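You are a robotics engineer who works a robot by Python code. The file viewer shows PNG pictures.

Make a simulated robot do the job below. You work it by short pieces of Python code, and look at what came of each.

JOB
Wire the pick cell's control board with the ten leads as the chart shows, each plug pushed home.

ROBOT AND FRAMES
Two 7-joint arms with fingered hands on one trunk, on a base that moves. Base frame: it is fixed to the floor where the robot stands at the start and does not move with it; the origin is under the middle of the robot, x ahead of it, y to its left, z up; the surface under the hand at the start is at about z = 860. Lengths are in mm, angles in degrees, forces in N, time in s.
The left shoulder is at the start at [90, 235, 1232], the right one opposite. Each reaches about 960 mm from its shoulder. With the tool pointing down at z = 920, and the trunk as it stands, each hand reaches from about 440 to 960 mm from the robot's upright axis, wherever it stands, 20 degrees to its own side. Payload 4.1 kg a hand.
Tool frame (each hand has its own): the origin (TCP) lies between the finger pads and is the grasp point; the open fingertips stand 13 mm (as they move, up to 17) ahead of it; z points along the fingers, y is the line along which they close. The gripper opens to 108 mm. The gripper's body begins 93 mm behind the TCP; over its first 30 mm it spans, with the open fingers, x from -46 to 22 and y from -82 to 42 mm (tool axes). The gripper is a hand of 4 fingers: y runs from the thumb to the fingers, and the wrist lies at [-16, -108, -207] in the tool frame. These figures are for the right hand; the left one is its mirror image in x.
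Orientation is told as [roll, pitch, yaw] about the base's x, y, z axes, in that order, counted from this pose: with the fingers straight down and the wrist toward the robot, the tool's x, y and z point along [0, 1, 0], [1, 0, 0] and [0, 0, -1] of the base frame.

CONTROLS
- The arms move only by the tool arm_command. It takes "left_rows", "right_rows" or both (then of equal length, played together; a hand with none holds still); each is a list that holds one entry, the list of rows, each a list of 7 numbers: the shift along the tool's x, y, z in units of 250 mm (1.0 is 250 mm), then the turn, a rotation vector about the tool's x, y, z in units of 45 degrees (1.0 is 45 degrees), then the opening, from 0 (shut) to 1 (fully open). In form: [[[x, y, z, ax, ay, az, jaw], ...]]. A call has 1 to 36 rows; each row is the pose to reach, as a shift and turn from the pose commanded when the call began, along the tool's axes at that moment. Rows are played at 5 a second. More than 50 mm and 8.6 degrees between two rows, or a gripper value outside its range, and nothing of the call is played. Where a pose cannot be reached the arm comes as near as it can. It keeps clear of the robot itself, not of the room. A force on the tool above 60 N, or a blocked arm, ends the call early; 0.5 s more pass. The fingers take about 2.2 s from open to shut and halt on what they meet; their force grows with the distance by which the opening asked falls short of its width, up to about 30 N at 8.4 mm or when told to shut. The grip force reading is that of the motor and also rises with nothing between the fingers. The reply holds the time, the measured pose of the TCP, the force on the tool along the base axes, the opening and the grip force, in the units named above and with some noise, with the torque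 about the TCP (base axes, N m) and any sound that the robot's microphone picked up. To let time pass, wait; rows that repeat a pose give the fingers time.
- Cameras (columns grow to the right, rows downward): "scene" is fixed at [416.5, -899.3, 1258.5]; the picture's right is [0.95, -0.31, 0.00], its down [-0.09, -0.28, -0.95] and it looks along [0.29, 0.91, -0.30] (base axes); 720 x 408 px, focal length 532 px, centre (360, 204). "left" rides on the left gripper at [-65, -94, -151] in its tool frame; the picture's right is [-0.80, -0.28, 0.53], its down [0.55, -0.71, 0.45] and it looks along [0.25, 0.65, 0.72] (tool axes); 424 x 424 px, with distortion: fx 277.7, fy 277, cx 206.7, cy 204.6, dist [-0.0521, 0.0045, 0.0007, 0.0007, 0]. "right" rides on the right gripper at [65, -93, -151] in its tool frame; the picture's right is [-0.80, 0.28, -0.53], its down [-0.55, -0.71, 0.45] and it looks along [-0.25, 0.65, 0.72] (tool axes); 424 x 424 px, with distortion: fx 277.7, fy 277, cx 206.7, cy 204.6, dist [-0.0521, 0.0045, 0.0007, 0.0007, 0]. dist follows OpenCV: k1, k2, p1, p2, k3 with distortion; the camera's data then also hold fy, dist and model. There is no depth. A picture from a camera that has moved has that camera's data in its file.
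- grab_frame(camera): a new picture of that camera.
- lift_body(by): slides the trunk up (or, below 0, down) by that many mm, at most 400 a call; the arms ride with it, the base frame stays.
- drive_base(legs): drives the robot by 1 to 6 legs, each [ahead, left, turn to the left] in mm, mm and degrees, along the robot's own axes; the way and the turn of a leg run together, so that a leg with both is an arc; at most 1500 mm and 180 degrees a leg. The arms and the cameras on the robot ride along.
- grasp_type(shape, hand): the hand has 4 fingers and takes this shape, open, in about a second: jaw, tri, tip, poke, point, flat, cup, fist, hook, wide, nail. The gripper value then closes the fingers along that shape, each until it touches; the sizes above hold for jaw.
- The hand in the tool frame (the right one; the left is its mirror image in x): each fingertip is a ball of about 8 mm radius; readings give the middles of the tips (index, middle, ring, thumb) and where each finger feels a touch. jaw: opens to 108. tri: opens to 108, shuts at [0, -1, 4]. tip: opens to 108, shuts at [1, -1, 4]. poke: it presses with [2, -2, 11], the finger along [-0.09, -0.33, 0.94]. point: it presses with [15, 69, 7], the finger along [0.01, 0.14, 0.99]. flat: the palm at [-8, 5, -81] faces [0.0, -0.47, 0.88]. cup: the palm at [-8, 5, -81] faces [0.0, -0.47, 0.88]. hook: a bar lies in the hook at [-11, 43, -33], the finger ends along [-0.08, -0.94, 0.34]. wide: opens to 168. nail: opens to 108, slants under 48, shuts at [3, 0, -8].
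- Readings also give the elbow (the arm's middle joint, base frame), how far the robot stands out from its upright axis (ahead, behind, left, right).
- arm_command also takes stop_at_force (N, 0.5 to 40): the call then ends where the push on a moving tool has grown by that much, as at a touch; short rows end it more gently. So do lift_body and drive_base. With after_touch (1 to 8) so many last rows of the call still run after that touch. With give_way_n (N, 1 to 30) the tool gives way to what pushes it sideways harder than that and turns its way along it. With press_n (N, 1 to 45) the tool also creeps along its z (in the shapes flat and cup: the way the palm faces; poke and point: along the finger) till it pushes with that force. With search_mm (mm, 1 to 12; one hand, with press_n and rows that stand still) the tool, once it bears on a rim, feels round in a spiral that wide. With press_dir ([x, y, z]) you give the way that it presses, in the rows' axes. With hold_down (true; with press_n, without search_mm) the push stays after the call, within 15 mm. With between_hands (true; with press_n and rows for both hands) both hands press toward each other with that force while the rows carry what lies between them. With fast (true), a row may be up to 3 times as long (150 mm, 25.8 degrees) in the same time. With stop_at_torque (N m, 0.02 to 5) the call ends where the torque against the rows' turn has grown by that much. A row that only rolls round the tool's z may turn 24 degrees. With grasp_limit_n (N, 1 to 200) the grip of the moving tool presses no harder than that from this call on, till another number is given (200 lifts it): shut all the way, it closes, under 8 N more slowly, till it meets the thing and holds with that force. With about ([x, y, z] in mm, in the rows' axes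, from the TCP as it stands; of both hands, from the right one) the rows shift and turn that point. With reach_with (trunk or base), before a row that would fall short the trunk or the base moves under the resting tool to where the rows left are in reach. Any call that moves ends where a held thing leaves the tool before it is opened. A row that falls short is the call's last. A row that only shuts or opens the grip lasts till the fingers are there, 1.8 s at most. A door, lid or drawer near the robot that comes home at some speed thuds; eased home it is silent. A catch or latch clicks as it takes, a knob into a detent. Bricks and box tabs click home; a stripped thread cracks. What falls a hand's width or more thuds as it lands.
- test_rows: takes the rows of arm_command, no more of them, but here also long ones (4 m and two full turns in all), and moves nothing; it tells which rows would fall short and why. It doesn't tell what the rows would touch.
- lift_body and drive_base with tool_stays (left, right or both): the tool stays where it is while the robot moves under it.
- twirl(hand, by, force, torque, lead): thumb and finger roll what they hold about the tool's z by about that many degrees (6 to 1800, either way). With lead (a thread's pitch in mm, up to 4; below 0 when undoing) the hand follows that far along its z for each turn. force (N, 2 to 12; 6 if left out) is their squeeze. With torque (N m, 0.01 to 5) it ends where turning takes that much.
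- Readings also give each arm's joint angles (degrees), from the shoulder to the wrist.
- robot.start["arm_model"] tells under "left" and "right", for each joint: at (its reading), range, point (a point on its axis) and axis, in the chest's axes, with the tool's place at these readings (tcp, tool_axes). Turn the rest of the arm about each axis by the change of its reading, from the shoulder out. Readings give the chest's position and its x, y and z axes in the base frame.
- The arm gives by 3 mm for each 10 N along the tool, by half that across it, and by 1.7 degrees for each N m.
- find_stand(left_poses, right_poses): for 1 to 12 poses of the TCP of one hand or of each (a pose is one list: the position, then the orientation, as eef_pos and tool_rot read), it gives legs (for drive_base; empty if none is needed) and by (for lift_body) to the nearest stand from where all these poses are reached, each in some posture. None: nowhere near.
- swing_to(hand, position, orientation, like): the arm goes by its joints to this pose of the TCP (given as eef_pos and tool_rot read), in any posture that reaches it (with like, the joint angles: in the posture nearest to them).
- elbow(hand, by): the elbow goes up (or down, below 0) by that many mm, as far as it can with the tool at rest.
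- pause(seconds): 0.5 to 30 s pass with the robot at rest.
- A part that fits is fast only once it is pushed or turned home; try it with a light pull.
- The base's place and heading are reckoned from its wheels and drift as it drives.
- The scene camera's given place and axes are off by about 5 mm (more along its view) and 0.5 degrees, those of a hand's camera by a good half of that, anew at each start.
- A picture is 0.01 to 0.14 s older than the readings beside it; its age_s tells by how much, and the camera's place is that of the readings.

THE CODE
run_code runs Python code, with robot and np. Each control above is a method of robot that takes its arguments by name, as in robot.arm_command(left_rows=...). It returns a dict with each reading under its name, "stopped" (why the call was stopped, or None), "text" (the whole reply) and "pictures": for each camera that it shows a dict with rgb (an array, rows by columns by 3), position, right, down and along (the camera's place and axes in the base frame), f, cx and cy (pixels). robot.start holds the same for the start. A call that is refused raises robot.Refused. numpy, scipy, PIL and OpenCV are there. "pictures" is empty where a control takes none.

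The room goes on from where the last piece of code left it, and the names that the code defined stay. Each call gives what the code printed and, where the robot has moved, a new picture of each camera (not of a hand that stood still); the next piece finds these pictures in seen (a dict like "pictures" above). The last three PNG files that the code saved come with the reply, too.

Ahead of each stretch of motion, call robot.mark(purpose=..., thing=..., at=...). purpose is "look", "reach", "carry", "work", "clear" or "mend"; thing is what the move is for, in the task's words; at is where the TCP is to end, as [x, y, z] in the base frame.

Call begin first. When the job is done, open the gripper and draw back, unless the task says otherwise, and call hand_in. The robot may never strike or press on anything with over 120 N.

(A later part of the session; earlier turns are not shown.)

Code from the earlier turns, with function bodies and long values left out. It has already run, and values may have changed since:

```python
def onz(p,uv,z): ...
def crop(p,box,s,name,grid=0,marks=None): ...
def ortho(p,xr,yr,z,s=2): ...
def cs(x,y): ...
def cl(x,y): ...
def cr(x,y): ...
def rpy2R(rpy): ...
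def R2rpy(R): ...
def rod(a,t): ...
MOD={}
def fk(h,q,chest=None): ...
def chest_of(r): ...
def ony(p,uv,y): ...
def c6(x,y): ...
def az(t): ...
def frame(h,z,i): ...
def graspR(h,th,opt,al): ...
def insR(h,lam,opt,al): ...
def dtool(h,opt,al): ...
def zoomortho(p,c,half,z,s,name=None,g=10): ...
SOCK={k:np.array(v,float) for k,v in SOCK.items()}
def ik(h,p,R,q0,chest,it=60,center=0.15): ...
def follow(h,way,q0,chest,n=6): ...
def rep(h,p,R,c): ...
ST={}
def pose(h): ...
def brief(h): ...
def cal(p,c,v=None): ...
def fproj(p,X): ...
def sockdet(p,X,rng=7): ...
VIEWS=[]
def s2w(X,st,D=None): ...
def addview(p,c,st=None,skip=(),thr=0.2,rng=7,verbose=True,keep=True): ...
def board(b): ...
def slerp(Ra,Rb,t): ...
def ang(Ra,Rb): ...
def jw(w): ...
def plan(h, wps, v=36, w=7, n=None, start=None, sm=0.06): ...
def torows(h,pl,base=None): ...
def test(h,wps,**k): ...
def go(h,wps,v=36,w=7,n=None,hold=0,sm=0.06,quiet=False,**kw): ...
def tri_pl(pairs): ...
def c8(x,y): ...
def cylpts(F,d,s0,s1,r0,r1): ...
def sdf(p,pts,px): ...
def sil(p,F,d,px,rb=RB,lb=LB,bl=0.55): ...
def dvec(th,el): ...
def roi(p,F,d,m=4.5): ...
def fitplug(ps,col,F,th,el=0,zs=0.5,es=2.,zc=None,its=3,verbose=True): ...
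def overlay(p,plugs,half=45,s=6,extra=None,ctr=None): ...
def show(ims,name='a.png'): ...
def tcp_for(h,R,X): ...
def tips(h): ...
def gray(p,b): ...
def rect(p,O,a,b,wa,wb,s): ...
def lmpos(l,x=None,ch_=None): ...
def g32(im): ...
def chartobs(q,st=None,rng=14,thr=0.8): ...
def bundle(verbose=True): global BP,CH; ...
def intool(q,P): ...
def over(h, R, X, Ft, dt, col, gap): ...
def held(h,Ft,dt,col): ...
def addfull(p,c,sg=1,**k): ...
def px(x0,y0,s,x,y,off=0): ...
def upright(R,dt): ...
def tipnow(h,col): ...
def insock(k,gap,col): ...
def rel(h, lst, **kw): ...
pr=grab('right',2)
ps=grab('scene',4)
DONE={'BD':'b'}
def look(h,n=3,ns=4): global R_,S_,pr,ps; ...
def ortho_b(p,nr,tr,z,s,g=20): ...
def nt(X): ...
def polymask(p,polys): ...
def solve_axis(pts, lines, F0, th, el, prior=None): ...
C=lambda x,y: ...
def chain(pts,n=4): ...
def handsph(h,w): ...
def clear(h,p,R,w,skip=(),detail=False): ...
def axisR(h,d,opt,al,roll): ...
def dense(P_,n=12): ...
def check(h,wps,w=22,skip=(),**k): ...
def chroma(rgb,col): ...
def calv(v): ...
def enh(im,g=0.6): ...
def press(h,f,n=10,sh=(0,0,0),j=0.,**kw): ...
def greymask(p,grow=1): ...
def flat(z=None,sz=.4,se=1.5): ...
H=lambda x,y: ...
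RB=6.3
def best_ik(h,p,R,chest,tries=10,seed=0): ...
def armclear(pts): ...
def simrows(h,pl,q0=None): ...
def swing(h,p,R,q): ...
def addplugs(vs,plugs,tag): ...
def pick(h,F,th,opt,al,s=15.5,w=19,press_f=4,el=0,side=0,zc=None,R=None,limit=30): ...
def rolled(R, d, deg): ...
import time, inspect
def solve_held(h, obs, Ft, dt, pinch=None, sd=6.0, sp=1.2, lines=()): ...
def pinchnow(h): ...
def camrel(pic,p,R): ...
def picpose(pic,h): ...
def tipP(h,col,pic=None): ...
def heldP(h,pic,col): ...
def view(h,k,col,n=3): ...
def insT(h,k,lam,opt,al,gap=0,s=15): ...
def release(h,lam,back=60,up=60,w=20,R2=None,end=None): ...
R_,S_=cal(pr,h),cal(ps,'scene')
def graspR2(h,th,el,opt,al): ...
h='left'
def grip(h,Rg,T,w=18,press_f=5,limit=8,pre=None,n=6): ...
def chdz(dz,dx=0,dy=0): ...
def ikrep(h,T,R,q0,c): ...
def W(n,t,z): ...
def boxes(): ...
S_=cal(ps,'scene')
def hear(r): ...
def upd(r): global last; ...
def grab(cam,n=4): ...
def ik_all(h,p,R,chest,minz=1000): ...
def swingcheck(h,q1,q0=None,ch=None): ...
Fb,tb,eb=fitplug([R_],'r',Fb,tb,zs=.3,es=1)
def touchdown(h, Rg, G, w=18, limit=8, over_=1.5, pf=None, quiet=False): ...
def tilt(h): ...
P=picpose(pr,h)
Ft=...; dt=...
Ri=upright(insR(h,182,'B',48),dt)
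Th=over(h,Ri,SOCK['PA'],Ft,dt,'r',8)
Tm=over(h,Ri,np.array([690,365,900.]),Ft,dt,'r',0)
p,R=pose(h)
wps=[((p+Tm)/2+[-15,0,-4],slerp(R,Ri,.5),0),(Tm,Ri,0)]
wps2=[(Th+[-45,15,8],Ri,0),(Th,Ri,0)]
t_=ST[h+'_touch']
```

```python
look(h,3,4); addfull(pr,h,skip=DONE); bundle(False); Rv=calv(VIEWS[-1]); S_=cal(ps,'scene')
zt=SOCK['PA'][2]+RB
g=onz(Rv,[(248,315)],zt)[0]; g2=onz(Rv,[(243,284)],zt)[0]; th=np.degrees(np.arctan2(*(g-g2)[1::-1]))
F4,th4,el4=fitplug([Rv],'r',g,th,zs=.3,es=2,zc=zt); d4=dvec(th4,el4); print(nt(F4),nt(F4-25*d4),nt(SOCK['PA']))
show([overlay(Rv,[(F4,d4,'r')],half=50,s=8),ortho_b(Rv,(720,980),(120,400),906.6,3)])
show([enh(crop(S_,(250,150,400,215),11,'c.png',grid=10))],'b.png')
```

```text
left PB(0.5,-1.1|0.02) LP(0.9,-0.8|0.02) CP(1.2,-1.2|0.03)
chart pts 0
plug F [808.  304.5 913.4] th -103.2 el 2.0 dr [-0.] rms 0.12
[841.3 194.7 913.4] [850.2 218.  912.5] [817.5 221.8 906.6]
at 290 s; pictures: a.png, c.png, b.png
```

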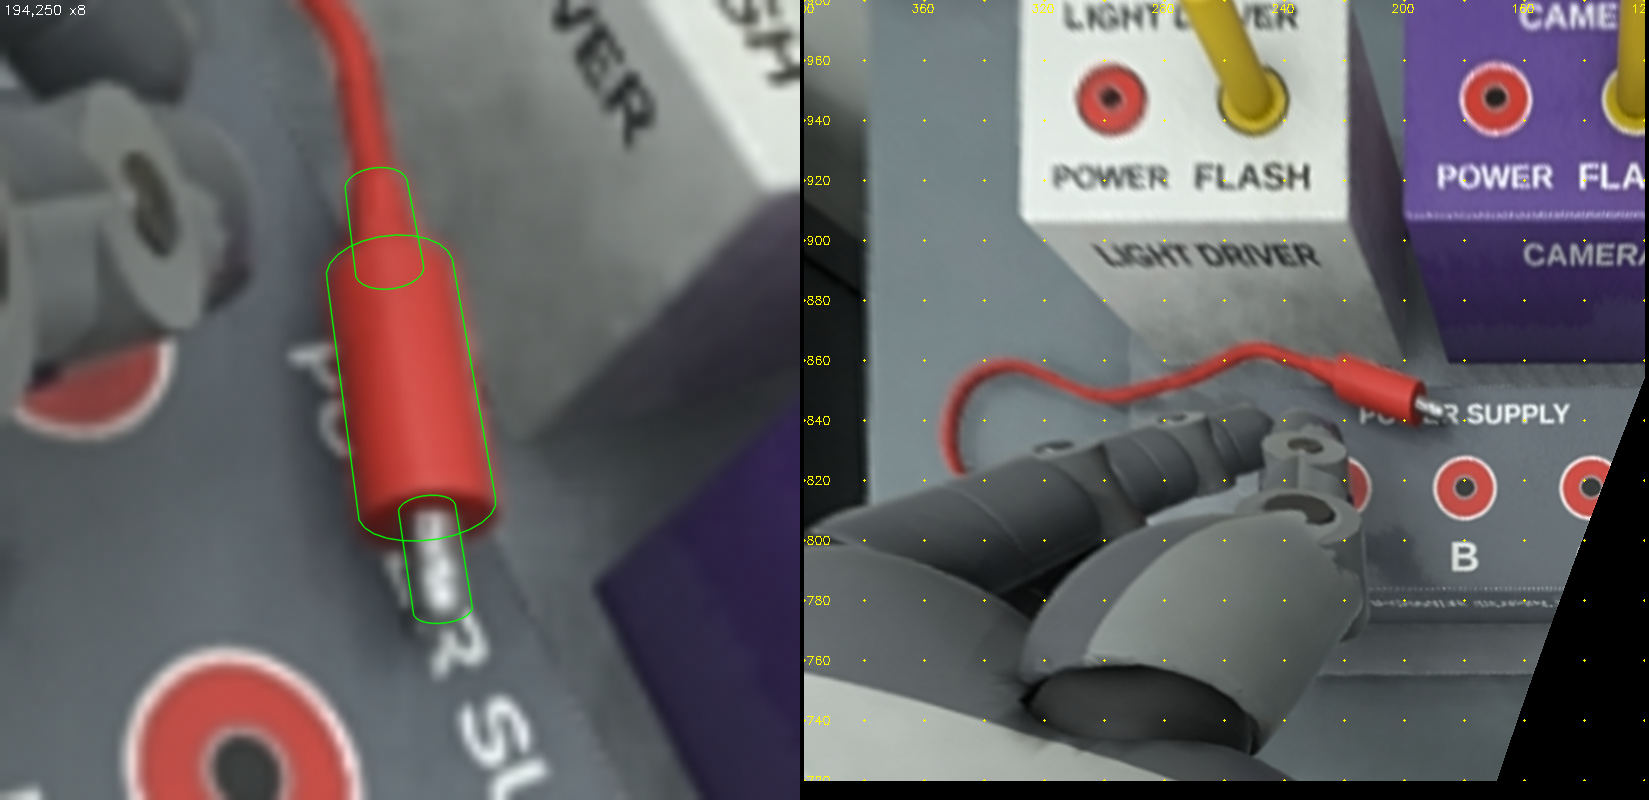

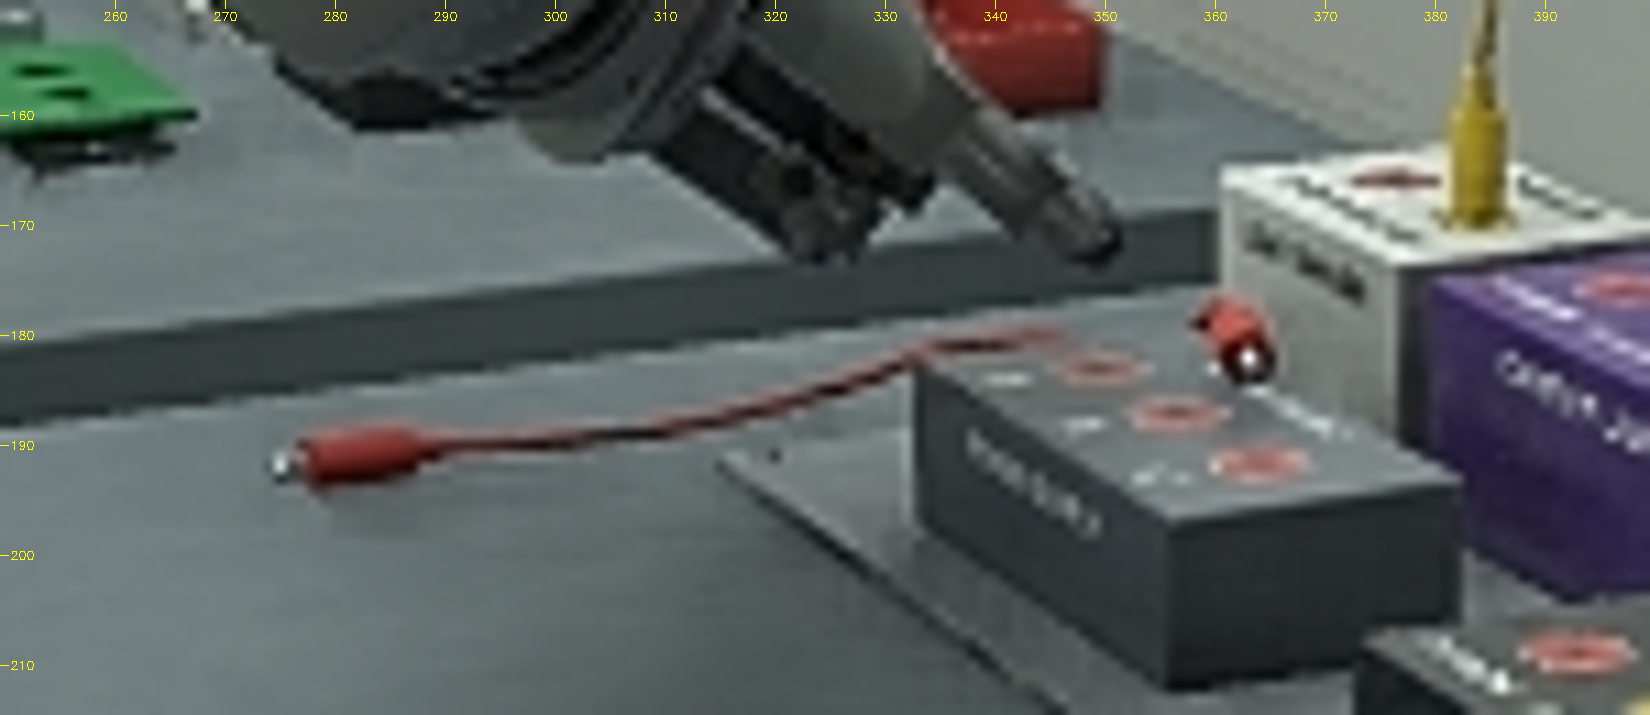

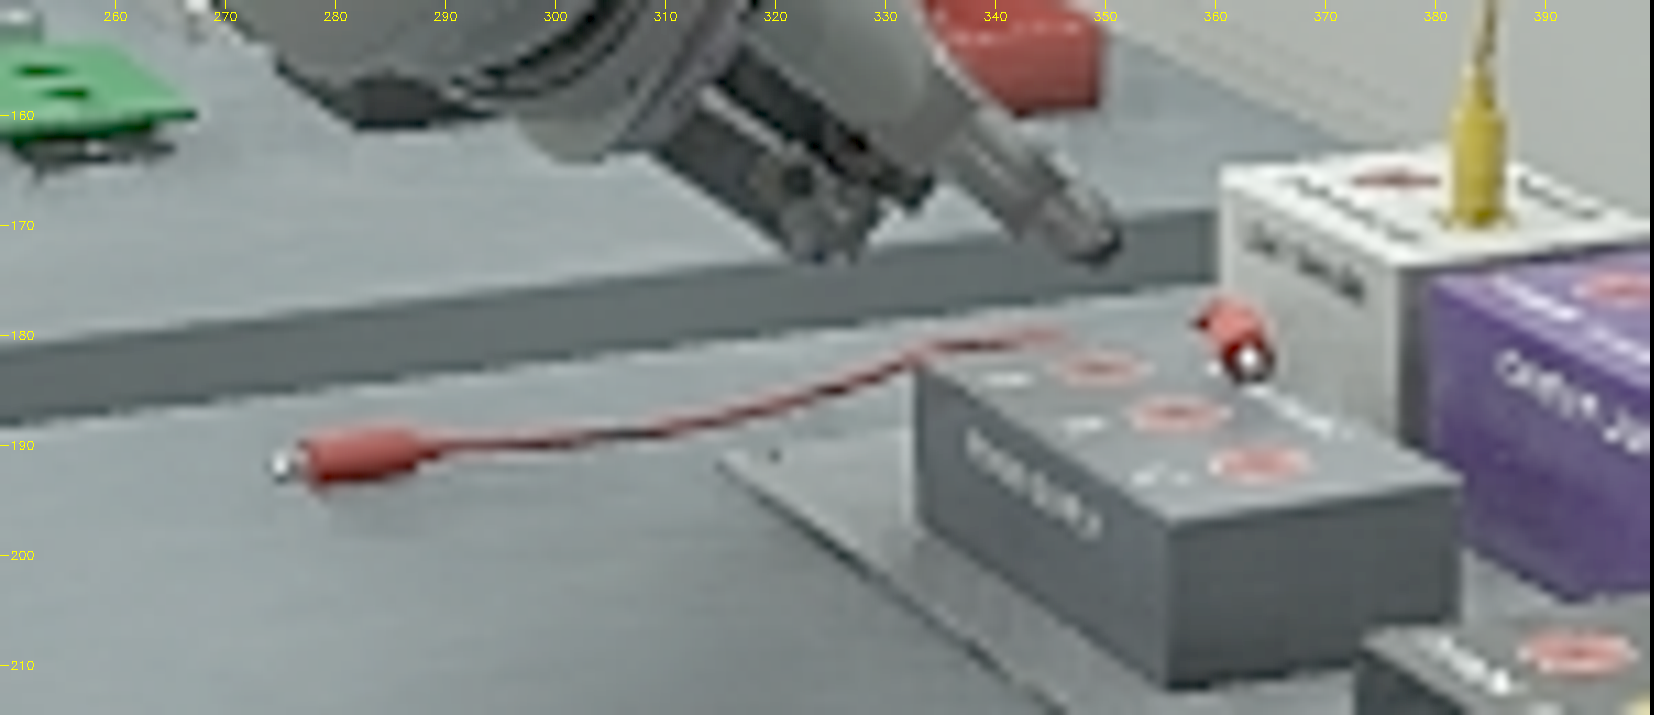

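```python
_bx2=boxes
EXTRA={}
def boxes():
    B=_bx2(); B['psu']=(784,851.5,113,250.5,865,906.8); B['ctrl']=(784,851.5,-281,24,865,906.8)
    for k in DONE:
        a=nt(SOCK[k]); B['cord'+k]=(a[0]-3,a[0]+8,a[1]-3,a[1]+3,a[2],a[2]+85)
    B.update(EXTRA); return B
for al in (55,62,70):
  for ro in (-14,-20):
    for dy in (-8,0):
        Rg=rod(az(th4),np.radians(1))@graspR(h,th4+dy,'A',al); sg=1 if Rg[2,1]<graspR(h,th4+dy,'A',al)[2,1] else -1
        Rg=rod(az(th4),np.radians(sg*-ro))@graspR(h,th4+dy,'A',al)
        G=F4-15*az(th4); G[2]=906.6+10.9-11.3*np.sin(np.radians(-ro)); T=tcp_for(h,Rg,G); o=ik_all(h,T,Rg,chest_of(ST))
        print(al,ro,dy,'h %.1f'%(G[2]-912.9),clear(h,T,Rg,16,skip=('psu',),detail=True),clear(h,T,Rg,16,skip=('L','C','cordLF','plugLF'),detail=True),o[0][:2] if o else None)
```

```text
55 -14 -8 h 1.9 (-14.3, 'L', [28.0, 29.0, -38.0]) (2.3, 'psu', [-1.0, 15.0, 2.0]) (55, [49, 53, -50, 66, 108, -60, 1])
55 -14 0 h 1.9 (-12.8, 'L', [28.0, 29.0, -38.0]) (3.1, 'psu', [-1.0, 15.0, 2.0]) (59, [49, 58, -57, 75, 105, -50, 13])
55 -20 -8 h 0.7 (-19.5, 'L', [28.0, 29.0, -38.0]) (0.9, 'psu', [-1.0, 15.0, 2.0]) (48, [52, 50, -50, 60, 107, -67, 2])
55 -20 0 h 0.7 (-17.4, 'L', [28.0, 29.0, -38.0]) (1.7, 'psu', [-1.0, 15.0, 2.0]) (58, [51, 55, -57, 70, 105, -57, 15])
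62 -14 -8 h 1.9 (-8.8, 'L', [28.0, 29.0, -38.0]) (2.3, 'psu', [-1.0, 15.0, 2.0]) (59, [52, 56, -58, 72, 105, -55, 4])
62 -14 0 h 1.9 (-7.3, 'L', [28.0, 29.0, -38.0]) (3.0, 'psu', [-1.0, 15.0, 2.0]) (63, [54, 60, -66, 80, 101, -45, 18])
62 -20 -8 h 0.7 (-14.1, 'L', [28.0, 29.0, -38.0]) (0.8, 'psu', [-1.0, 15.0, 2.0]) (53, [54, 53, -58, 66, 104, -62, 5])
62 -20 0 h 0.7 (-12.1, 'L', [28.0, 29.0, -38.0]) (1.7, 'psu', [-1.0, 15.0, 2.0]) (62, [55, 57, -64, 74, 101, -53, 18])
70 -14 -8 h 1.9 (-10.0, 'cordLF', [30.0, 20.0, -100.0]) (2.2, 'psu', [-1.0, 15.0, 2.0]) (65, [57, 59, -68, 78, 99, -49, 10])
70 -14 0 h 1.9 (-1.5, 'L', [28.0, 29.0, -38.0]) (3.0, 'psu', [-1.0, 15.0, 2.0]) (60, [47, 57, -53, 84, 81, -55, 24])
70 -20 -8 h 0.7 (-14.8, 'cordLF', [30.0, 20.0, -100.0]) (0.8, 'psu', [-1.0, 15.0, 2.0]) (58, [58, 55, -66, 72, 100, -57, 9])
70 -20 0 h 0.7 (-7.6, 'cordLF', [30.0, 20.0, -100.0]) (1.6, 'psu', [-1.0, 15.0, 2.0]) (64, [59, 58, -72, 79, 94, -51, 23])
at 290 s; pictures: none, as the robot has not moved
```

```python
def rollidx(R,d,deg):
    R2=rod(d,np.radians(deg))@R
    return R2 if R2[2,1]<R[2,1] else rod(d,-np.radians(deg))@R
for al in (88,95):
  for dy in (0,5):
    Rg=rollidx(graspR(h,th4+dy,'A',al),az(th4),12); G=F4-17.5*az(th4)+az(th4+90)*1.5; G[2]=906.6+6.9; T=tcp_for(h,Rg,G); o=ik_all(h,T,Rg,chest_of(ST))
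    print(al,dy,nt(G),clear(h,T,Rg,16,skip=('psu',),detail=True),[x[:2] for x in o[:1]])
Rg=rollidx(graspR(h,th4+3,'A',92),az(th4),12); T=tcp_for(h,Rg,G)
p,R=pose(h); wps=[(p+[-5,0,22],slerp(R,Rg,.2),jw(10)),(T+[-8,0,48],slerp(R,Rg,.8),jw(17)),(T+[0,0,30],Rg,jw(17))]
check(h,wps); simrows(h,plan(h,wps))
```

```text
88 0 [848.9 210.5 913.5] (-1.6, 'C', [-5.0, 29.0, -20.0]) [(52, [49, 57, -61, 92, 60, -57, 35])]
88 5 [848.9 210.5 913.5] (-2.4, 'C', [-5.0, 29.0, -20.0]) [(51, [49, 57, -61, 93, 56, -59, 42])]
95 0 [848.9 210.5 913.5] (-0.7, 'C', [-5.0, 29.0, -20.0]) [(50, [50, 57, -64, 94, 53, -60, 38])]
95 5 [848.9 210.5 913.5] (-2.0, 'C', [-5.0, 29.0, -20.0]) [(50, [50, 56, -64, 94, 50, -63, 44])]
min clear (13.9, 'cordLF', [30.0, 28.0, -73.0])
19 rows: every row is in reach
left fingertips at the last pose, as now bent (base frame): [[820.0, 320.0, 939.0], [822.0, 328.0, 996.0], [824.0, 345.0, 1006.0], [806.0, 323.0, 944.0]]
sim: q [114, 32, -145, 87, -162, -7, -33] worst 258 minmarg 2 arm 144 maxstep 18 elbow [ 567.  268. 1485.]
at 290 s; pictures: scene
```

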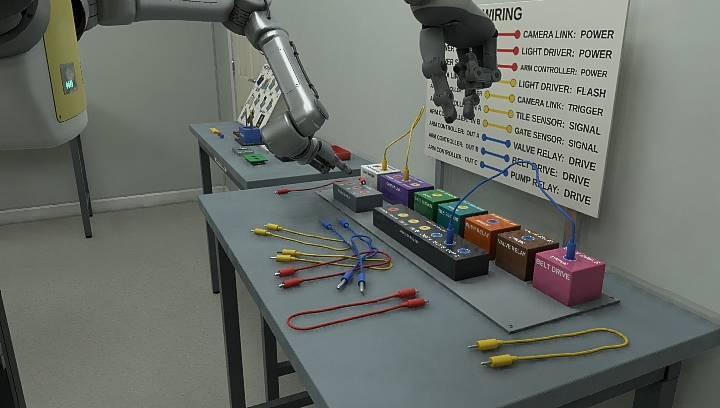

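```python
Rg=rollidx(graspR(h,th4,'A',93),az(th4),9); G=F4-19*az(th4)+az(th4+90)*1.0; G[2]=906.6+7.6; T=tcp_for(h,Rg,G); print(nt(G),clear(h,T,Rg,16,skip=('psu',),detail=True))
w0=[(p+[-40,10,60],R,jw(17))]; q1=simrows(h,plan(h,w0))
for Tp in (T+[-50,0,70],T+[-70,10,90]):
    for q0 in ([49,57,-61,92,60,-57,35],[60,57,-80,92,-120,57,-145],[70,57,-100,92,80,-57,35]):
        q,e,er,pts=ik(h,Tp,Rg,q0,chest_of(ST),center=0.03); print(q.round(),round(e)); swingcheck(h,q,q1)
```

```text
[849.  212.1 914.2] (0.7, 'C', [-5.0, 29.0, -20.0])
sim: q [89, 55, -116, 116, -146, 93, 27] worst 0 minmarg 16 arm 146 maxstep 4 elbow [ 534.  444. 1371.]
[ 48.  67. -59. 111.  54. -63.  44.] 0
swing: clear (43.9, 'table', [-1.0, 12.0, 5.0]) arm 189 dev 343 max dq 200.0 path [[732, 339, 1003], [586, 147, 933], [664, 10, 1085], [835, 147, 1119], [764, 323, 987]]
[  67.   71.  -78.   90. -104.   49. -154.] 0
swing: clear (31.9, 'psu', [-1.0, 12.0, 5.0]) arm 163 dev 76 max dq 181.0 path [[732, 339, 1003], [719, 321, 951], [711, 302, 935], [724, 299, 951], [764, 323, 987]]
[ 67.  73. -87. 112.  55. -49.  55.] 0
swing: clear (47.3, 'table', [-1.0, 12.0, 5.0]) arm 189 dev 299 max dq 202.0 path [[732, 339, 1003], [583, 202, 929], [631, 59, 1036], [795, 144, 1080], [764, 323, 987]]
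[ 47.  71. -57. 116.  56. -64.  45.] 0
swing: clear (45.9, 'table', [-1.0, 12.0, 5.0]) arm 201 dev 341 max dq 202.0 path [[732, 339, 1003], [581, 148, 937], [655, 17, 1095], [820, 158, 1132], [744, 333, 1007]]
[  67.   75.  -77.   95. -103.   50. -154.] 0
swing: clear (42.3, 'psu', [-1.0, 12.0, 5.0]) arm 196 dev 75 max dq 181.0 path [[732, 339, 1003], [714, 323, 955], [701, 307, 943], [709, 307, 964], [744, 333, 1007]]
[ 68.  77. -87. 116.  56. -50.  55.] 0
swing: clear (50.9, 'table', [-1.0, 12.0, 5.0]) arm 201 dev 297 max dq 202.0 path [[732, 339, 1003], [578, 203, 934], [623, 64, 1047], [782, 153, 1096], [744, 333, 1007]]
at 290 s; pictures: none, as the robot has not moved
```

```python
Rp=graspR(h,228,'A',93); Tpv=tcp_for(h,Rp,W(772,228,915))
for lam in (190,215,235):
    Ti,Ri=insT(h,'PA',lam,'A',55,gap=12)
    wps=[(p+[-5,0,22],slerp(R,Rg,.2),jw(10)),(T+[-8,0,48],slerp(R,Rg,.8),jw(17)),(T+[0,0,30],Rg,jw(17)),(T,Rg,jw(17)),(T+[0,0,15],Rg,0),(Tpv+[0,0,10],Rp,0),(Tpv,Rp,0),(Ti+[-20,0,10],Ri,0),(Ti,Ri,0)]
    test(h,wps); print(lam,clear(h,Ti-[0,0,12],Ri,13,skip=('psu',),detail=True),[x[:2] for x in ik_all(h,Ti,Ri,chest_of(ST))[:2]])
```

```text
36 rows: left hand would fall short: row 23, 24, 25, 26, 27, 28, 34, 35, 36 (row 23: joint 7 at its end (1 is at the shoulder); short by 14.0 mm and 5.0 degrees; another posture of the arm reaches the last pose; with reach_with the robot looks for a place from which the rows are in reach)
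left fingertips at the last pose, as now bent (base frame): [[783.0, 322.0, 930.0], [742.0, 326.0, 971.0], [744.0, 329.0, 991.0], [779.0, 337.0, 932.0]]
190 (47.6, 'board', [-1.0, -15.0, 2.0]) [(50, [60, 74, -97, 92, -96, -14, 115]), (48, [27, 68, -58, 96, -44, -1, 44])]
35 rows: left hand would fall short: row 23, 24, 25, 26, 27, 34, 35 (row 23: joint 7 at its end (1 is at the shoulder); short by 7.0 mm and 3.0 degrees; another posture of the arm reaches the last pose; with reach_with the robot looks for a place from which the rows are in reach)
left fingertips at the last pose, as now bent (base frame): [[785.0, 324.0, 930.0], [747.0, 310.0, 971.0], [747.0, 314.0, 991.0], [776.0, 335.0, 932.0]]
215 (47.6, 'board', [-1.0, -15.0, 2.0]) [(37, [52, 69, -96, 107, -27, -44, 54]), (37, [49, 69, -91, 107, -25, -44, 50])]
35 rows: left hand would fall short: row 24, 25, 26, 33, 34, 35 (row 24: joint 7 at its end (1 is at the shoulder); short by 16.0 mm and 7.0 degrees; another posture of the arm reaches the last pose; with reach_with the robot looks for a place from which the rows are in reach)
left fingertips at the last pose, as now bent (base frame): [[787.0, 325.0, 930.0], [755.0, 299.0, 971.0], [755.0, 303.0, 991.0], [774.0, 333.0, 932.0]]
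235 (47.6, 'board', [-1.0, -15.0, 2.0]) [(37, [17, 38, -39, 107, -17, -64, 4]), (36, [35, 56, -69, 108, -13, -68, 32])]
at 290 s; pictures: scene
```

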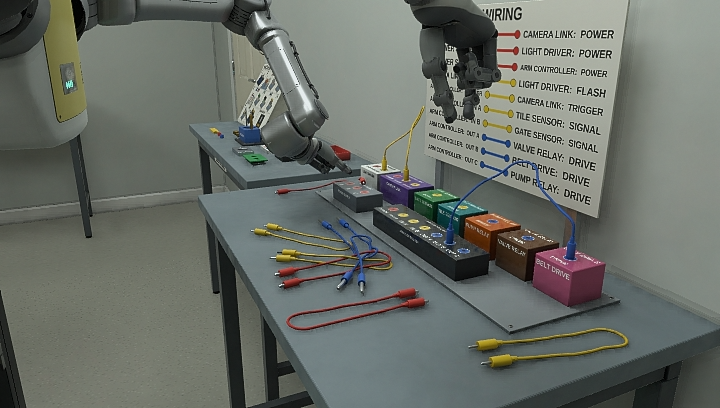

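```python
def swingcost(h,q0,q1,ch,n=13):
    q0=np.array(q0,float); q1=np.array(q1,float); Ps=[];cl=1e9
    for t in np.linspace(0,1,n):
        p,R,pts,_=fk(h,q0+(q1-q0)*t,ch); Ps.append(p); cl=min(cl,clear(h,p,R,15),armclear(pts))
    Ps=np.array(Ps); a,b=Ps[0],Ps[-1]; u=np.clip((Ps-a)@(b-a)/max(1,(b-a)@(b-a)),0,1)
    return np.linalg.norm(np.diff(Ps,axis=0),axis=1).sum(),cl,np.linalg.norm(Ps-a-u[:,None]*(b-a),axis=1).max(),min(a[2],b[2])-Ps[:,2].min()
def via(h,q0,q1,ch,N=250,mincl=30,seed=0):
    rng=np.random.default_rng(seed); q0=np.array(q0,float); q1=np.array(q1,float); rg=MOD[h]['rg']
    def cost(qm):
        a=swingcost(h,q0,qm,ch,9); b=swingcost(h,qm,q1,ch,9)
        return a[0]+b[0]+1.2*(np.abs(qm-q0).max()+np.abs(q1-qm).max())+12*max(0,mincl-min(a[1],b[1]))+10*max(0,max(a[2],b[2])-170)+10*max(0,max(a[3],b[3])-40)
    best=(q0+q1)/2; cb=cost(best); sg=22
    for i in range(N):
        qm=np.clip(best+rng.normal(size=7)*sg*np.array([.5,.5,.6,.5,1,1,1]),rg[:,0]+12,rg[:,1]-12); c_=cost(qm)
        if c_<cb: best,cb=qm,c_
        sg=max(4,sg*.992)
    return best
chn=chest_of(ST); Tp=T+[-25,0,55]
qg,e,er,_=ik(h,Tp,Rg,[49,57,-61,92,60,-57,35],chn,center=0.03); print(qg.round())
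w0=[(p+[-25,5,40],R,jw(17))]; q1=simrows(h,plan(h,w0))
t0=time.time(); qm=via(h,q1,qg,chn); print(qm.round(),time.time()-t0); swingcheck(h,qm,q1); swingcheck(h,qg,qm)
```

```text
[ 49.  64. -59. 105.  54. -62.  42.]
sim: q [87, 53, -116, 112, -147, 91, 27] worst 0 minmarg 16 arm 146 maxstep 3 elbow [ 543.  434. 1355.]
[  97.   82. -128.   99.  -54.    7.   99.] 7.8307764530181885
swing: clear (49.3, 'psu', [-1.0, -8.0, 2.0]) arm 181 dev 82 max dq 93.0 path [[747, 334, 983], [700, 365, 949], [678, 358, 948], [707, 346, 985], [776, 381, 1056]]
swing: clear (26.7, 'cordLF', [28.0, 29.0, -38.0]) arm 174 dev 149 max dq 108.0 path [[776, 381, 1056], [851, 306, 1106], [891, 306, 1112], [874, 329, 1053], [789, 323, 972]]
at 290 s; pictures: none, as the robot has not moved
```

```python
EXTRA['archY']=(915,1020,110,260,990,1100)
res=[]
for sd in (1,2,3):
    qm=via(h,q1,qg,chn,N=300,mincl=35,seed=sd); a=swingcost(h,q1,qm,chn); b=swingcost(h,qm,qg,chn); res.append((a[0]+b[0],qm)); print(qm.round(),np.round(a),np.round(b))
qm=min(res,key=lambda x:x[0])[1]; swingcheck(h,qm,q1); swingcheck(h,qg,qm)
```

```text
[  85.   85. -135.  113.   12.   12.   24.] [520.  27. 166.  41.] [187.  28.  17.   0.]
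[ 104.   95. -135.  132.   10.   -2.   69.] [513.  61. 171.  41.] [270.  28.  72.   0.]
[ 104.   91. -134.  132.    3.   -5.   75.] [495.  58. 169.  42.] [283.  26.  81.   0.]
swing: clear (29.0, 'table', [-1.0, 12.0, 5.0]) arm 181 dev 166 max dq 159.0 path [[747, 334, 983], [586, 351, 908], [510, 278, 918], [570, 252, 951], [645, 363, 945]]
swing: clear (27.7, 'archY', [28.0, 29.0, -38.0]) arm 145 dev 17 max dq 76.0 path [[645, 363, 945], [735, 343, 957], [789, 329, 970], [806, 323, 974], [789, 323, 972]]
at 290 s; pictures: none, as the robot has not moved
```

```python
for lam in (200,220,240,260,280,300):
  for al in (45,55):
    Ti,Ri=insT(h,'PA',lam,'A',al,gap=10); best=None
    for q0 in ([90,70,-120,100,-140,60,-150],[110,70,-135,100,-120,60,-150],[60,70,-80,100,-150,60,-140],[30,40,-30,100,-150,70,-160]):
        q,e,er,pts=ik(h,Ti,Ri,q0,chn); m=MOD[h]; mg=np.minimum(q-m['rg'][:,0],m['rg'][:,1]-q).min()
        if e+3*er<3 and q[5]>0 and (best is None or mg>best[0]): best=(round(mg),q.round().astype(int).tolist(),pts[3].round())
    print(lam,al,best)
```

```text
200 45 (2, [63, 74, -88, 103, -162, 15, -165], array([ 425.,  557., 1308.]))
200 55 None
220 45 None
220 55 None
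240 45 None
240 55 None
260 45 (18, [88, 47, -116, 97, -146, 72, -110], array([ 561.,  401., 1354.]))
260 55 (19, [91, 39, -124, 95, -145, 79, -107], array([ 582.,  348., 1352.]))
280 45 (31, [89, 40, -116, 84, -130, 80, -106], array([ 579.,  358., 1343.]))
280 55 (26, [90, 33, -121, 79, -128, 84, -108], array([ 592.,  315., 1333.]))
300 45 (29, [87, 35, -116, 68, -116, 86, -105], array([ 589.,  326., 1324.]))
300 55 (24, [87, 28, -119, 61, -115, 91, -111], array([ 596.,  289., 1304.]))
at 290 s; pictures: none, as the robot has not moved
```

```python
def ik_br(h,T,R,seeds,c=None,sgn=1):
    best=None; m=MOD[h]
    for q0 in seeds:
        q,e,er,pts=ik(h,T,R,q0,chest_of(ST) if c is None else c); mg=np.minimum(q-m['rg'][:,0],m['rg'][:,1]-q).min()
        if e+3*er<3 and q[5]*sgn>0 and (best is None or mg>best[0]): best=(round(mg),q.round().astype(int).tolist(),pts[3].round())
    return best
SD=([90,60,-120,90,-120,60,-130],[100,60,-135,100,-100,50,-140],[70,60,-90,90,-110,55,-150])
for al in (68,72,76):
  for ro in (11,14):
   for dy in (0,5):
    Rg=rollidx(graspR(h,th4+dy,'A',al),az(th4),ro); G=F4-16*az(th4)+az(th4+90)*1.2; G[2]=906.6+10.2-11.3*np.sin(np.radians(ro)); T=tcp_for(h,Rg,G)
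    print(al,ro,dy,'h %.1f'%(G[2]-912.9),clear(h,T,Rg,16,skip=('psu','archY'),detail=True),ik_br(h,T,Rg,SD))
for lam in (255,265,275):
    Ti,Ri=insT(h,'PA',lam,'A',72,gap=0); print(lam,clear(h,Ti,Ri,13,detail=True),clear(h,Ti,Ri,13,skip=('psu',),detail=True),ik_br(h,Ti,Ri,([91,39,-124,95,-145,79,-107],)))
```

```text
68 11 0 h 1.7 (-1.2, 'L', [28.0, 29.0, -38.0]) None
68 11 5 h 1.7 (-0.5, 'L', [28.0, 29.0, -38.0]) None
68 14 0 h 1.2 (-3.6, 'L', [28.0, 29.0, -38.0]) None
68 14 5 h 1.2 (-2.7, 'L', [28.0, 29.0, -38.0]) None
72 11 0 h 1.7 (-0.5, 'C', [-5.0, 29.0, -20.0]) None
72 11 5 h 1.7 (0.7, 'C', [-5.0, 29.0, -20.0]) None
72 14 0 h 1.2 (-3.3, 'cordLF', [30.0, 20.0, -100.0]) None
72 14 5 h 1.2 (-0.9, 'C', [-5.0, 29.0, -20.0]) None
76 11 0 h 1.7 (-0.7, 'C', [-5.0, 29.0, -20.0]) None
76 11 5 h 1.7 (-0.0, 'C', [-5.0, 29.0, -20.0]) (2, [54, 60, -67, 67, -87, 45, -170], array([ 461.,  515., 1227.]))
76 14 0 h 1.2 (-5.1, 'cordLF', [30.0, 20.0, -100.0]) None
76 14 5 h 1.2 (-1.8, 'C', [-5.0, 29.0, -20.0]) None
255 (6.2, 'psu', [-1.0, -15.0, 2.0]) (25.9, 'table', [-65.0, -93.0, -151.0]) (12, [90, 26, -135, 90, -147, 88, -105], array([ 599.,  272., 1319.]))
265 (6.2, 'psu', [-1.0, -15.0, 2.0]) (25.9, 'table', [-65.0, -93.0, -151.0]) (15, [89, 24, -132, 82, -138, 89, -108], array([ 599.,  264., 1309.]))
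275 (6.2, 'psu', [-1.0, -15.0, 2.0]) (23.1, 'C', [-8.0, 38.0, -40.0]) (18, [87, 23, -129, 73, -131, 91, -113], array([ 599.,  256., 1295.]))
at 290 s; pictures: none, as the robot has not moved
```

```python
Rg=rollidx(graspR(h,th4+6,'A',93),az(th4),11); G=F4-18*az(th4)+az(th4+90)*1.0; G[2]=906.6+7.2; T=tcp_for(h,Rg,G); print(nt(G),clear(h,T,Rg,15,skip=('psu','archY'),detail=True),clear(h,T,Rg,15,skip=('psu','C','L'),detail=True),ik_br(h,T,Rg,SD))
Tp=T+[-40,0,62]; qg=ik_br(h,Tp,Rg,SD); print(qg)
w0=[(p+[-30,5,48],R,jw(16))]; q1=simrows(h,plan(h,w0)); swingcheck(h,qg[1],q1)
```

```text
[848.6 211.1 913.8] (-1.1, 'C', [-5.0, 29.0, -20.0]) (3.9, 'archY', [30.0, 20.0, -100.0]) (21, [73, 60, -94, 74, -100, 41, -151], array([ 504.,  488., 1303.]))
(27, [76, 68, -91, 87, -103, 47, -145], array([ 473.,  519., 1345.]))
sim: q [88, 54, -116, 114, -146, 92, 27] worst 0 minmarg 16 arm 147 maxstep 4 elbow [ 541.  436. 1361.]
swing: clear (17.6, 'psu', [-1.0, 12.0, 5.0]) arm 145 dev 65 max dq 172.0 path [[742, 334, 991], [732, 326, 946], [725, 313, 930], [737, 308, 943], [775, 322, 977]]
at 290 s; pictures: none, as the robot has not moved
```

```python
w0=[(p+[-38,5,58],R,jw(16))]; Tp=T+[-50,0,72]; qg=ik_br(h,Tp,Rg,SD); q1=simrows(h,plan(h,w0)); swingcheck(h,qg[1],q1)
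robot.mark(purpose='mend',thing='red plug on the power supply',at=[float(a) for a in T])
go(h,w0,quiet=True); swing(h,Tp,Rg,qg[1])
go(h,[(T+[-10,0,40],Rg,jw(15)),(T+[0,0,24],Rg,jw(15))],hold=1)
look(h,3,4)
show([overlay(R_,[(F4,d4,'r')],half=35,s=12,extra=[W(851.5,t,906.6) for t in (190,200,210,220,230)]),overlay(S_,[(F4,d4,'r')],half=20,s=21)])
```

```text
sim: q [89, 55, -116, 116, -146, 93, 27] worst 0 minmarg 16 arm 148 maxstep 5 elbow [ 537.  440. 1369.]
swing: clear (31.4, 'psu', [-1.0, 12.0, 5.0]) arm 162 dev 64 max dq 171.0 path [[734, 334, 1001], [722, 328, 955], [713, 317, 939], [723, 313, 951], [759, 327, 983]]
t 296.2 left pos [763.5, 321.7, 989.8] rot [4.3, 11.0, -7.2] F [-0.1, 0.6, -0.2] T [0.01, -0.03, 0.0] open 14.9 grip 0.1 q [76.2, 70.5, -89.4, 91.4, -104.4, 49.1, -143.6] tips [-0.7, 16.8, 4.5] [0.4, -15.4, 3.1] stopped None
[464.4, 530.4, 1353.1]
t 297.4 left pos [814.0, 321.8, 939.4] rot [4.0, 11.1, -6.8] F [-0.1, -0.2, -0.2] T [0.0, -0.02, 0.03] open 14.9 grip 0.0 q [72.3, 62.1, -89.0, 77.0, -101.9, 45.0, -150.3] tips [-0.7, 16.8, 4.5] [0.4, -15.4, 3.1] stopped None
   >> left joints allow a turn about the tool's z of: [10.0, -130.0]
   err [-0.1 -0.2 -1.5] ang 0.4
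at 297 s; pictures: scene, left, a.png
```

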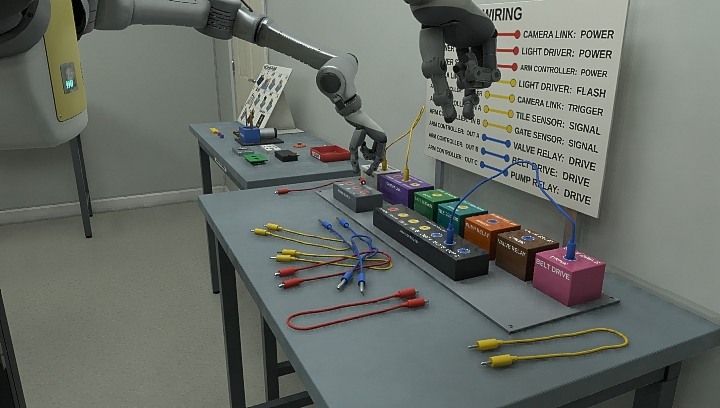

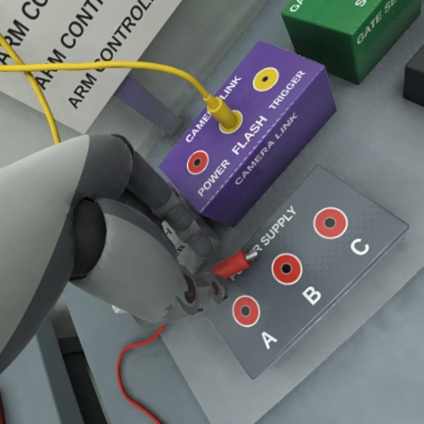

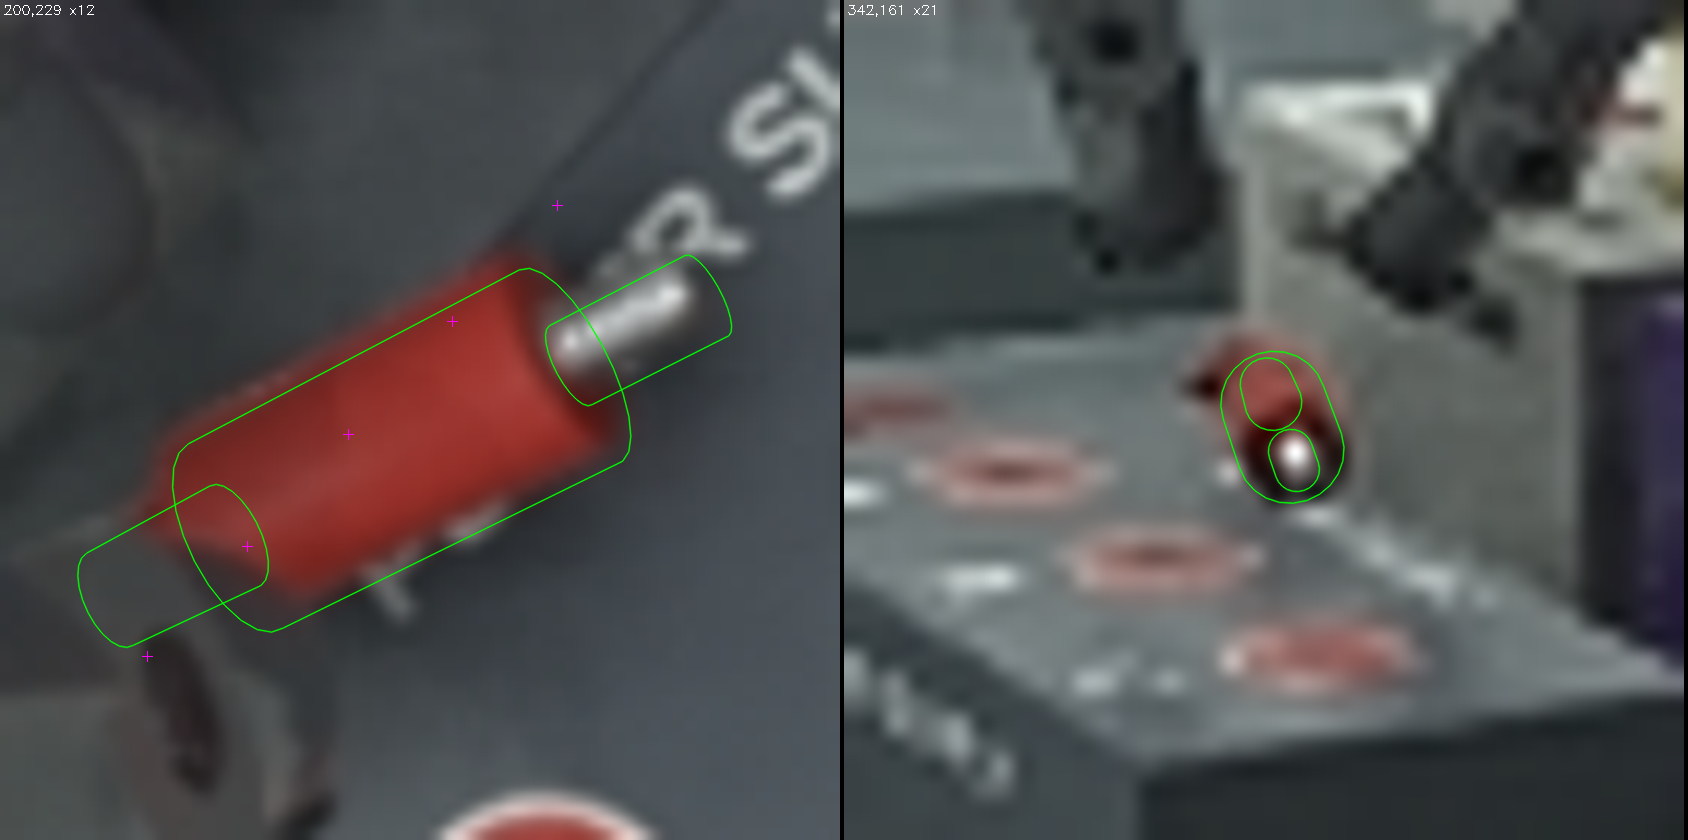

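```python
s_=-az(th4+90)*0.6+az(th4)*-1.0
r=rel(h,[(s_+[0,0,-z],jw(16.5)) for z in (3,9,15,20,23.5)],stop_at_force=2.5)
print(pose(h)[0]-T,ST[h+'_ft_force'],ST['stopped'],ST[h+'_touch'])
look(h,2,4); i1=overlay(S_,[(F4,d4,'r')],half=20,s=21); i0=overlay(R_,[(F4,d4,'r')],half=35,s=12)
show([i0,i1])
```

```text
[ 1.2 -0.5 -1. ] [0.2, -0.4, 0.2] None [[-1.8, 6.3, 6.1], None, None, [-1.6, -5.9, 6.7]]
at 299 s; pictures: scene, left, a.png
```

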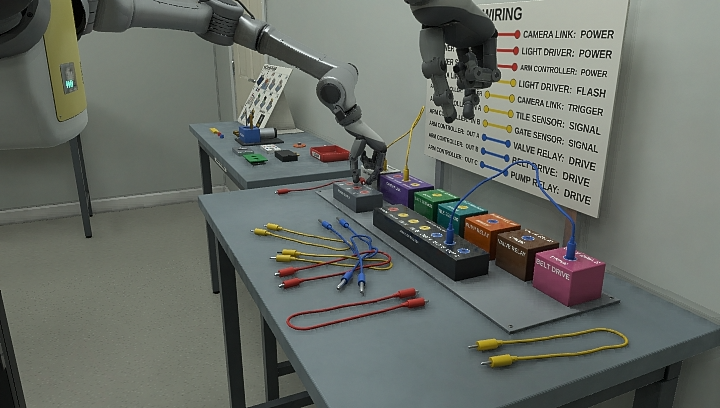

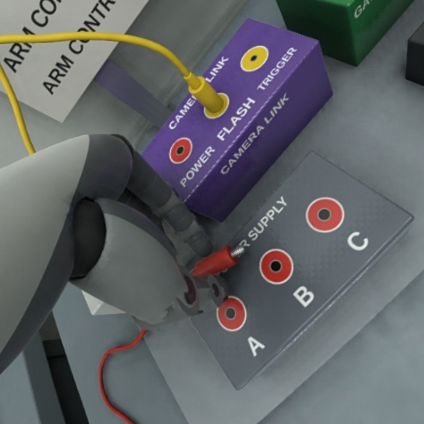

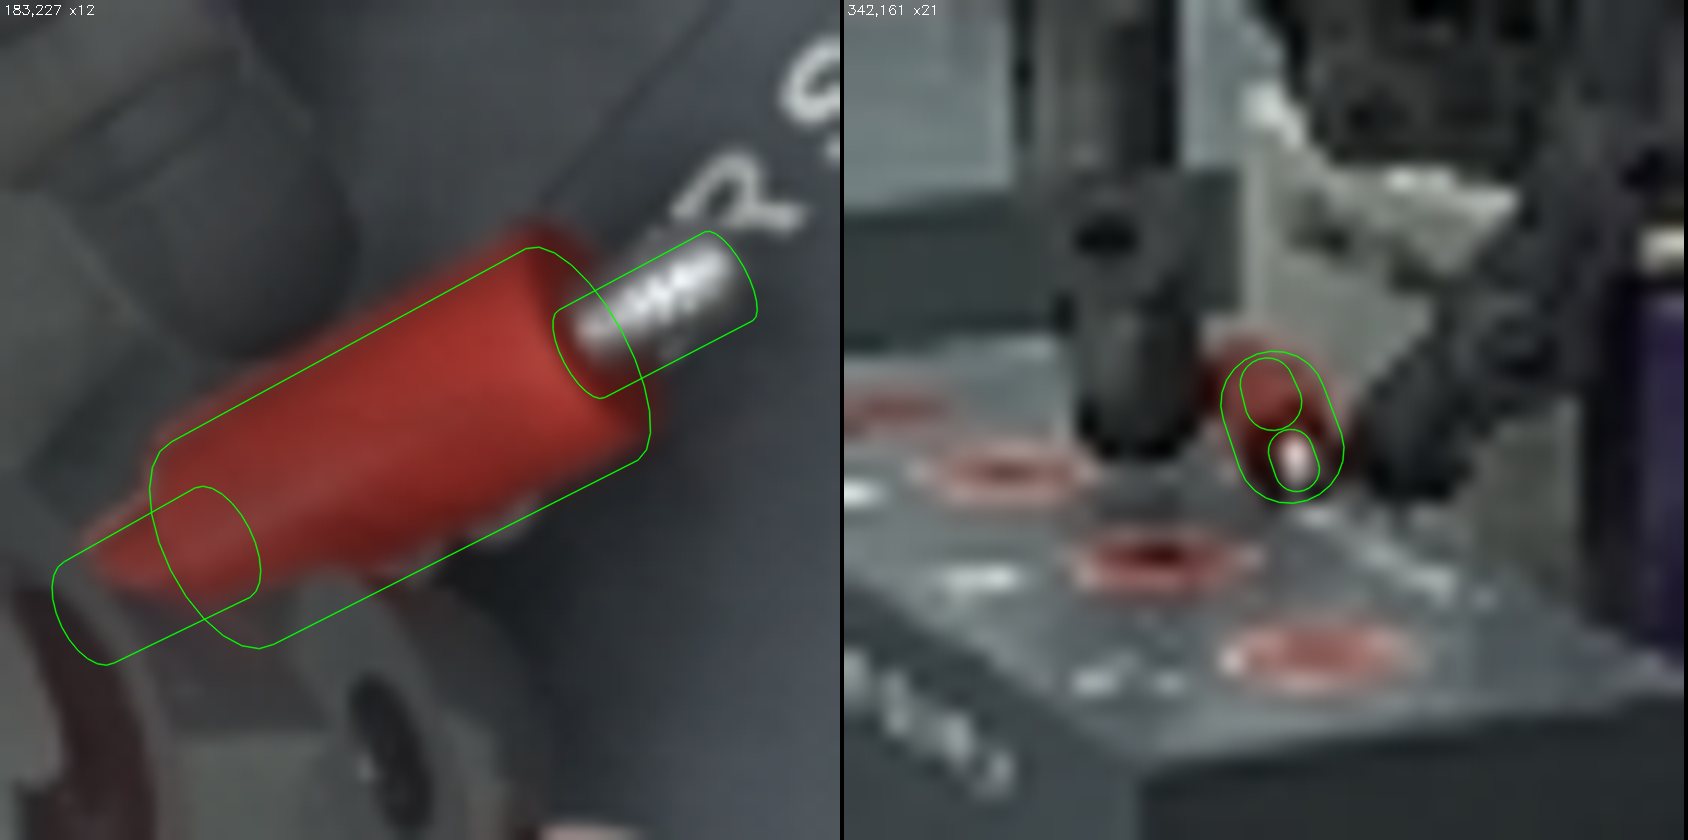

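```python
def upd(r):
    global last
    last=r; hear(r)
    if 't' in r:
        for hh in ('left','right'): ST[hh+'_touch']=None
    ST.update({k:v for k,v in r.items() if k not in('pictures','text')}); return r
rel(h,[([0,0,-.8],jw(14)),([0,0,-.8],0.),([0,0,-.8],0.)],grasp_limit_n=9); brief(h); tilt(h)
robot.mark(purpose='carry',thing='red plug to POWER SUPPLY: A',at=[float(a) for a in SOCK['PA']+[0,0,30]])
rel(h,[(W(-n_,0,z),0.) for n_,z in ((0,3),(1,8),(5,15),(12,22))]); brief(h); tilt(h)
look(h,3,4); P=picpose(pr,h); p,R=P
Ft,dt=pinchnow(h)+18*(Rg.T@az(th4)),Rg.T@az(th4)
show([overlay(R_,heldP(h,pr,'r'),half=35,s=12),overlay(S_,heldP(h,pr,'r'),half=20,s=21)])
```

```text
t 300.5 left pos [814.0, 323.3, 915.9] rot [4.0, 11.1, -6.8] F [-0.7, -0.1, 2.4] T [0.02, 0.04, -0.02] open 5.6 grip 9.0 q [70.4, 60.6, -89.3, 75.2, -102.9, 43.1, -150.3] tips [-0.8, 10.9, 5.1] [0.0, -12.9, 3.4] stopped None
   >> left_touch: [[-1.1, 6.1, 3.9], -, -, [-0.9, -9.1, 4.3]]
   >> left joints allow a turn about the tool's z of: [10.0, -130.0]
contact vec idx [-0.3 -4.8 -1.2] thumb [-0.9  3.8  0.9] touch dist 15.2 tips 23.9
t 301.8 left pos [801.8, 321.3, 936.8] rot [4.2, 10.9, -6.8] F [-0.3, 0.0, -0.8] T [0.01, -0.05, -0.01] open 6.7 grip 9.5 q [72.0, 63.3, -89.1, 79.9, -103.9, 44.9, -147.7] tips [-0.8, 10.9, 5.1] [0.0, -12.9, 3.4] stopped None
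   >> left_touch: [[-0.9, 5.6, 4.4], -, -, [-0.9, -7.3, 3.6]]
   >> left joints allow a turn about the tool's z of: [10.0, -140.0]
contact vec idx [-0.1 -5.3 -0.7] thumb [-0.9  5.6  0.2] touch dist 12.9 tips 23.9
at 302 s; pictures: scene, left, a.png
```

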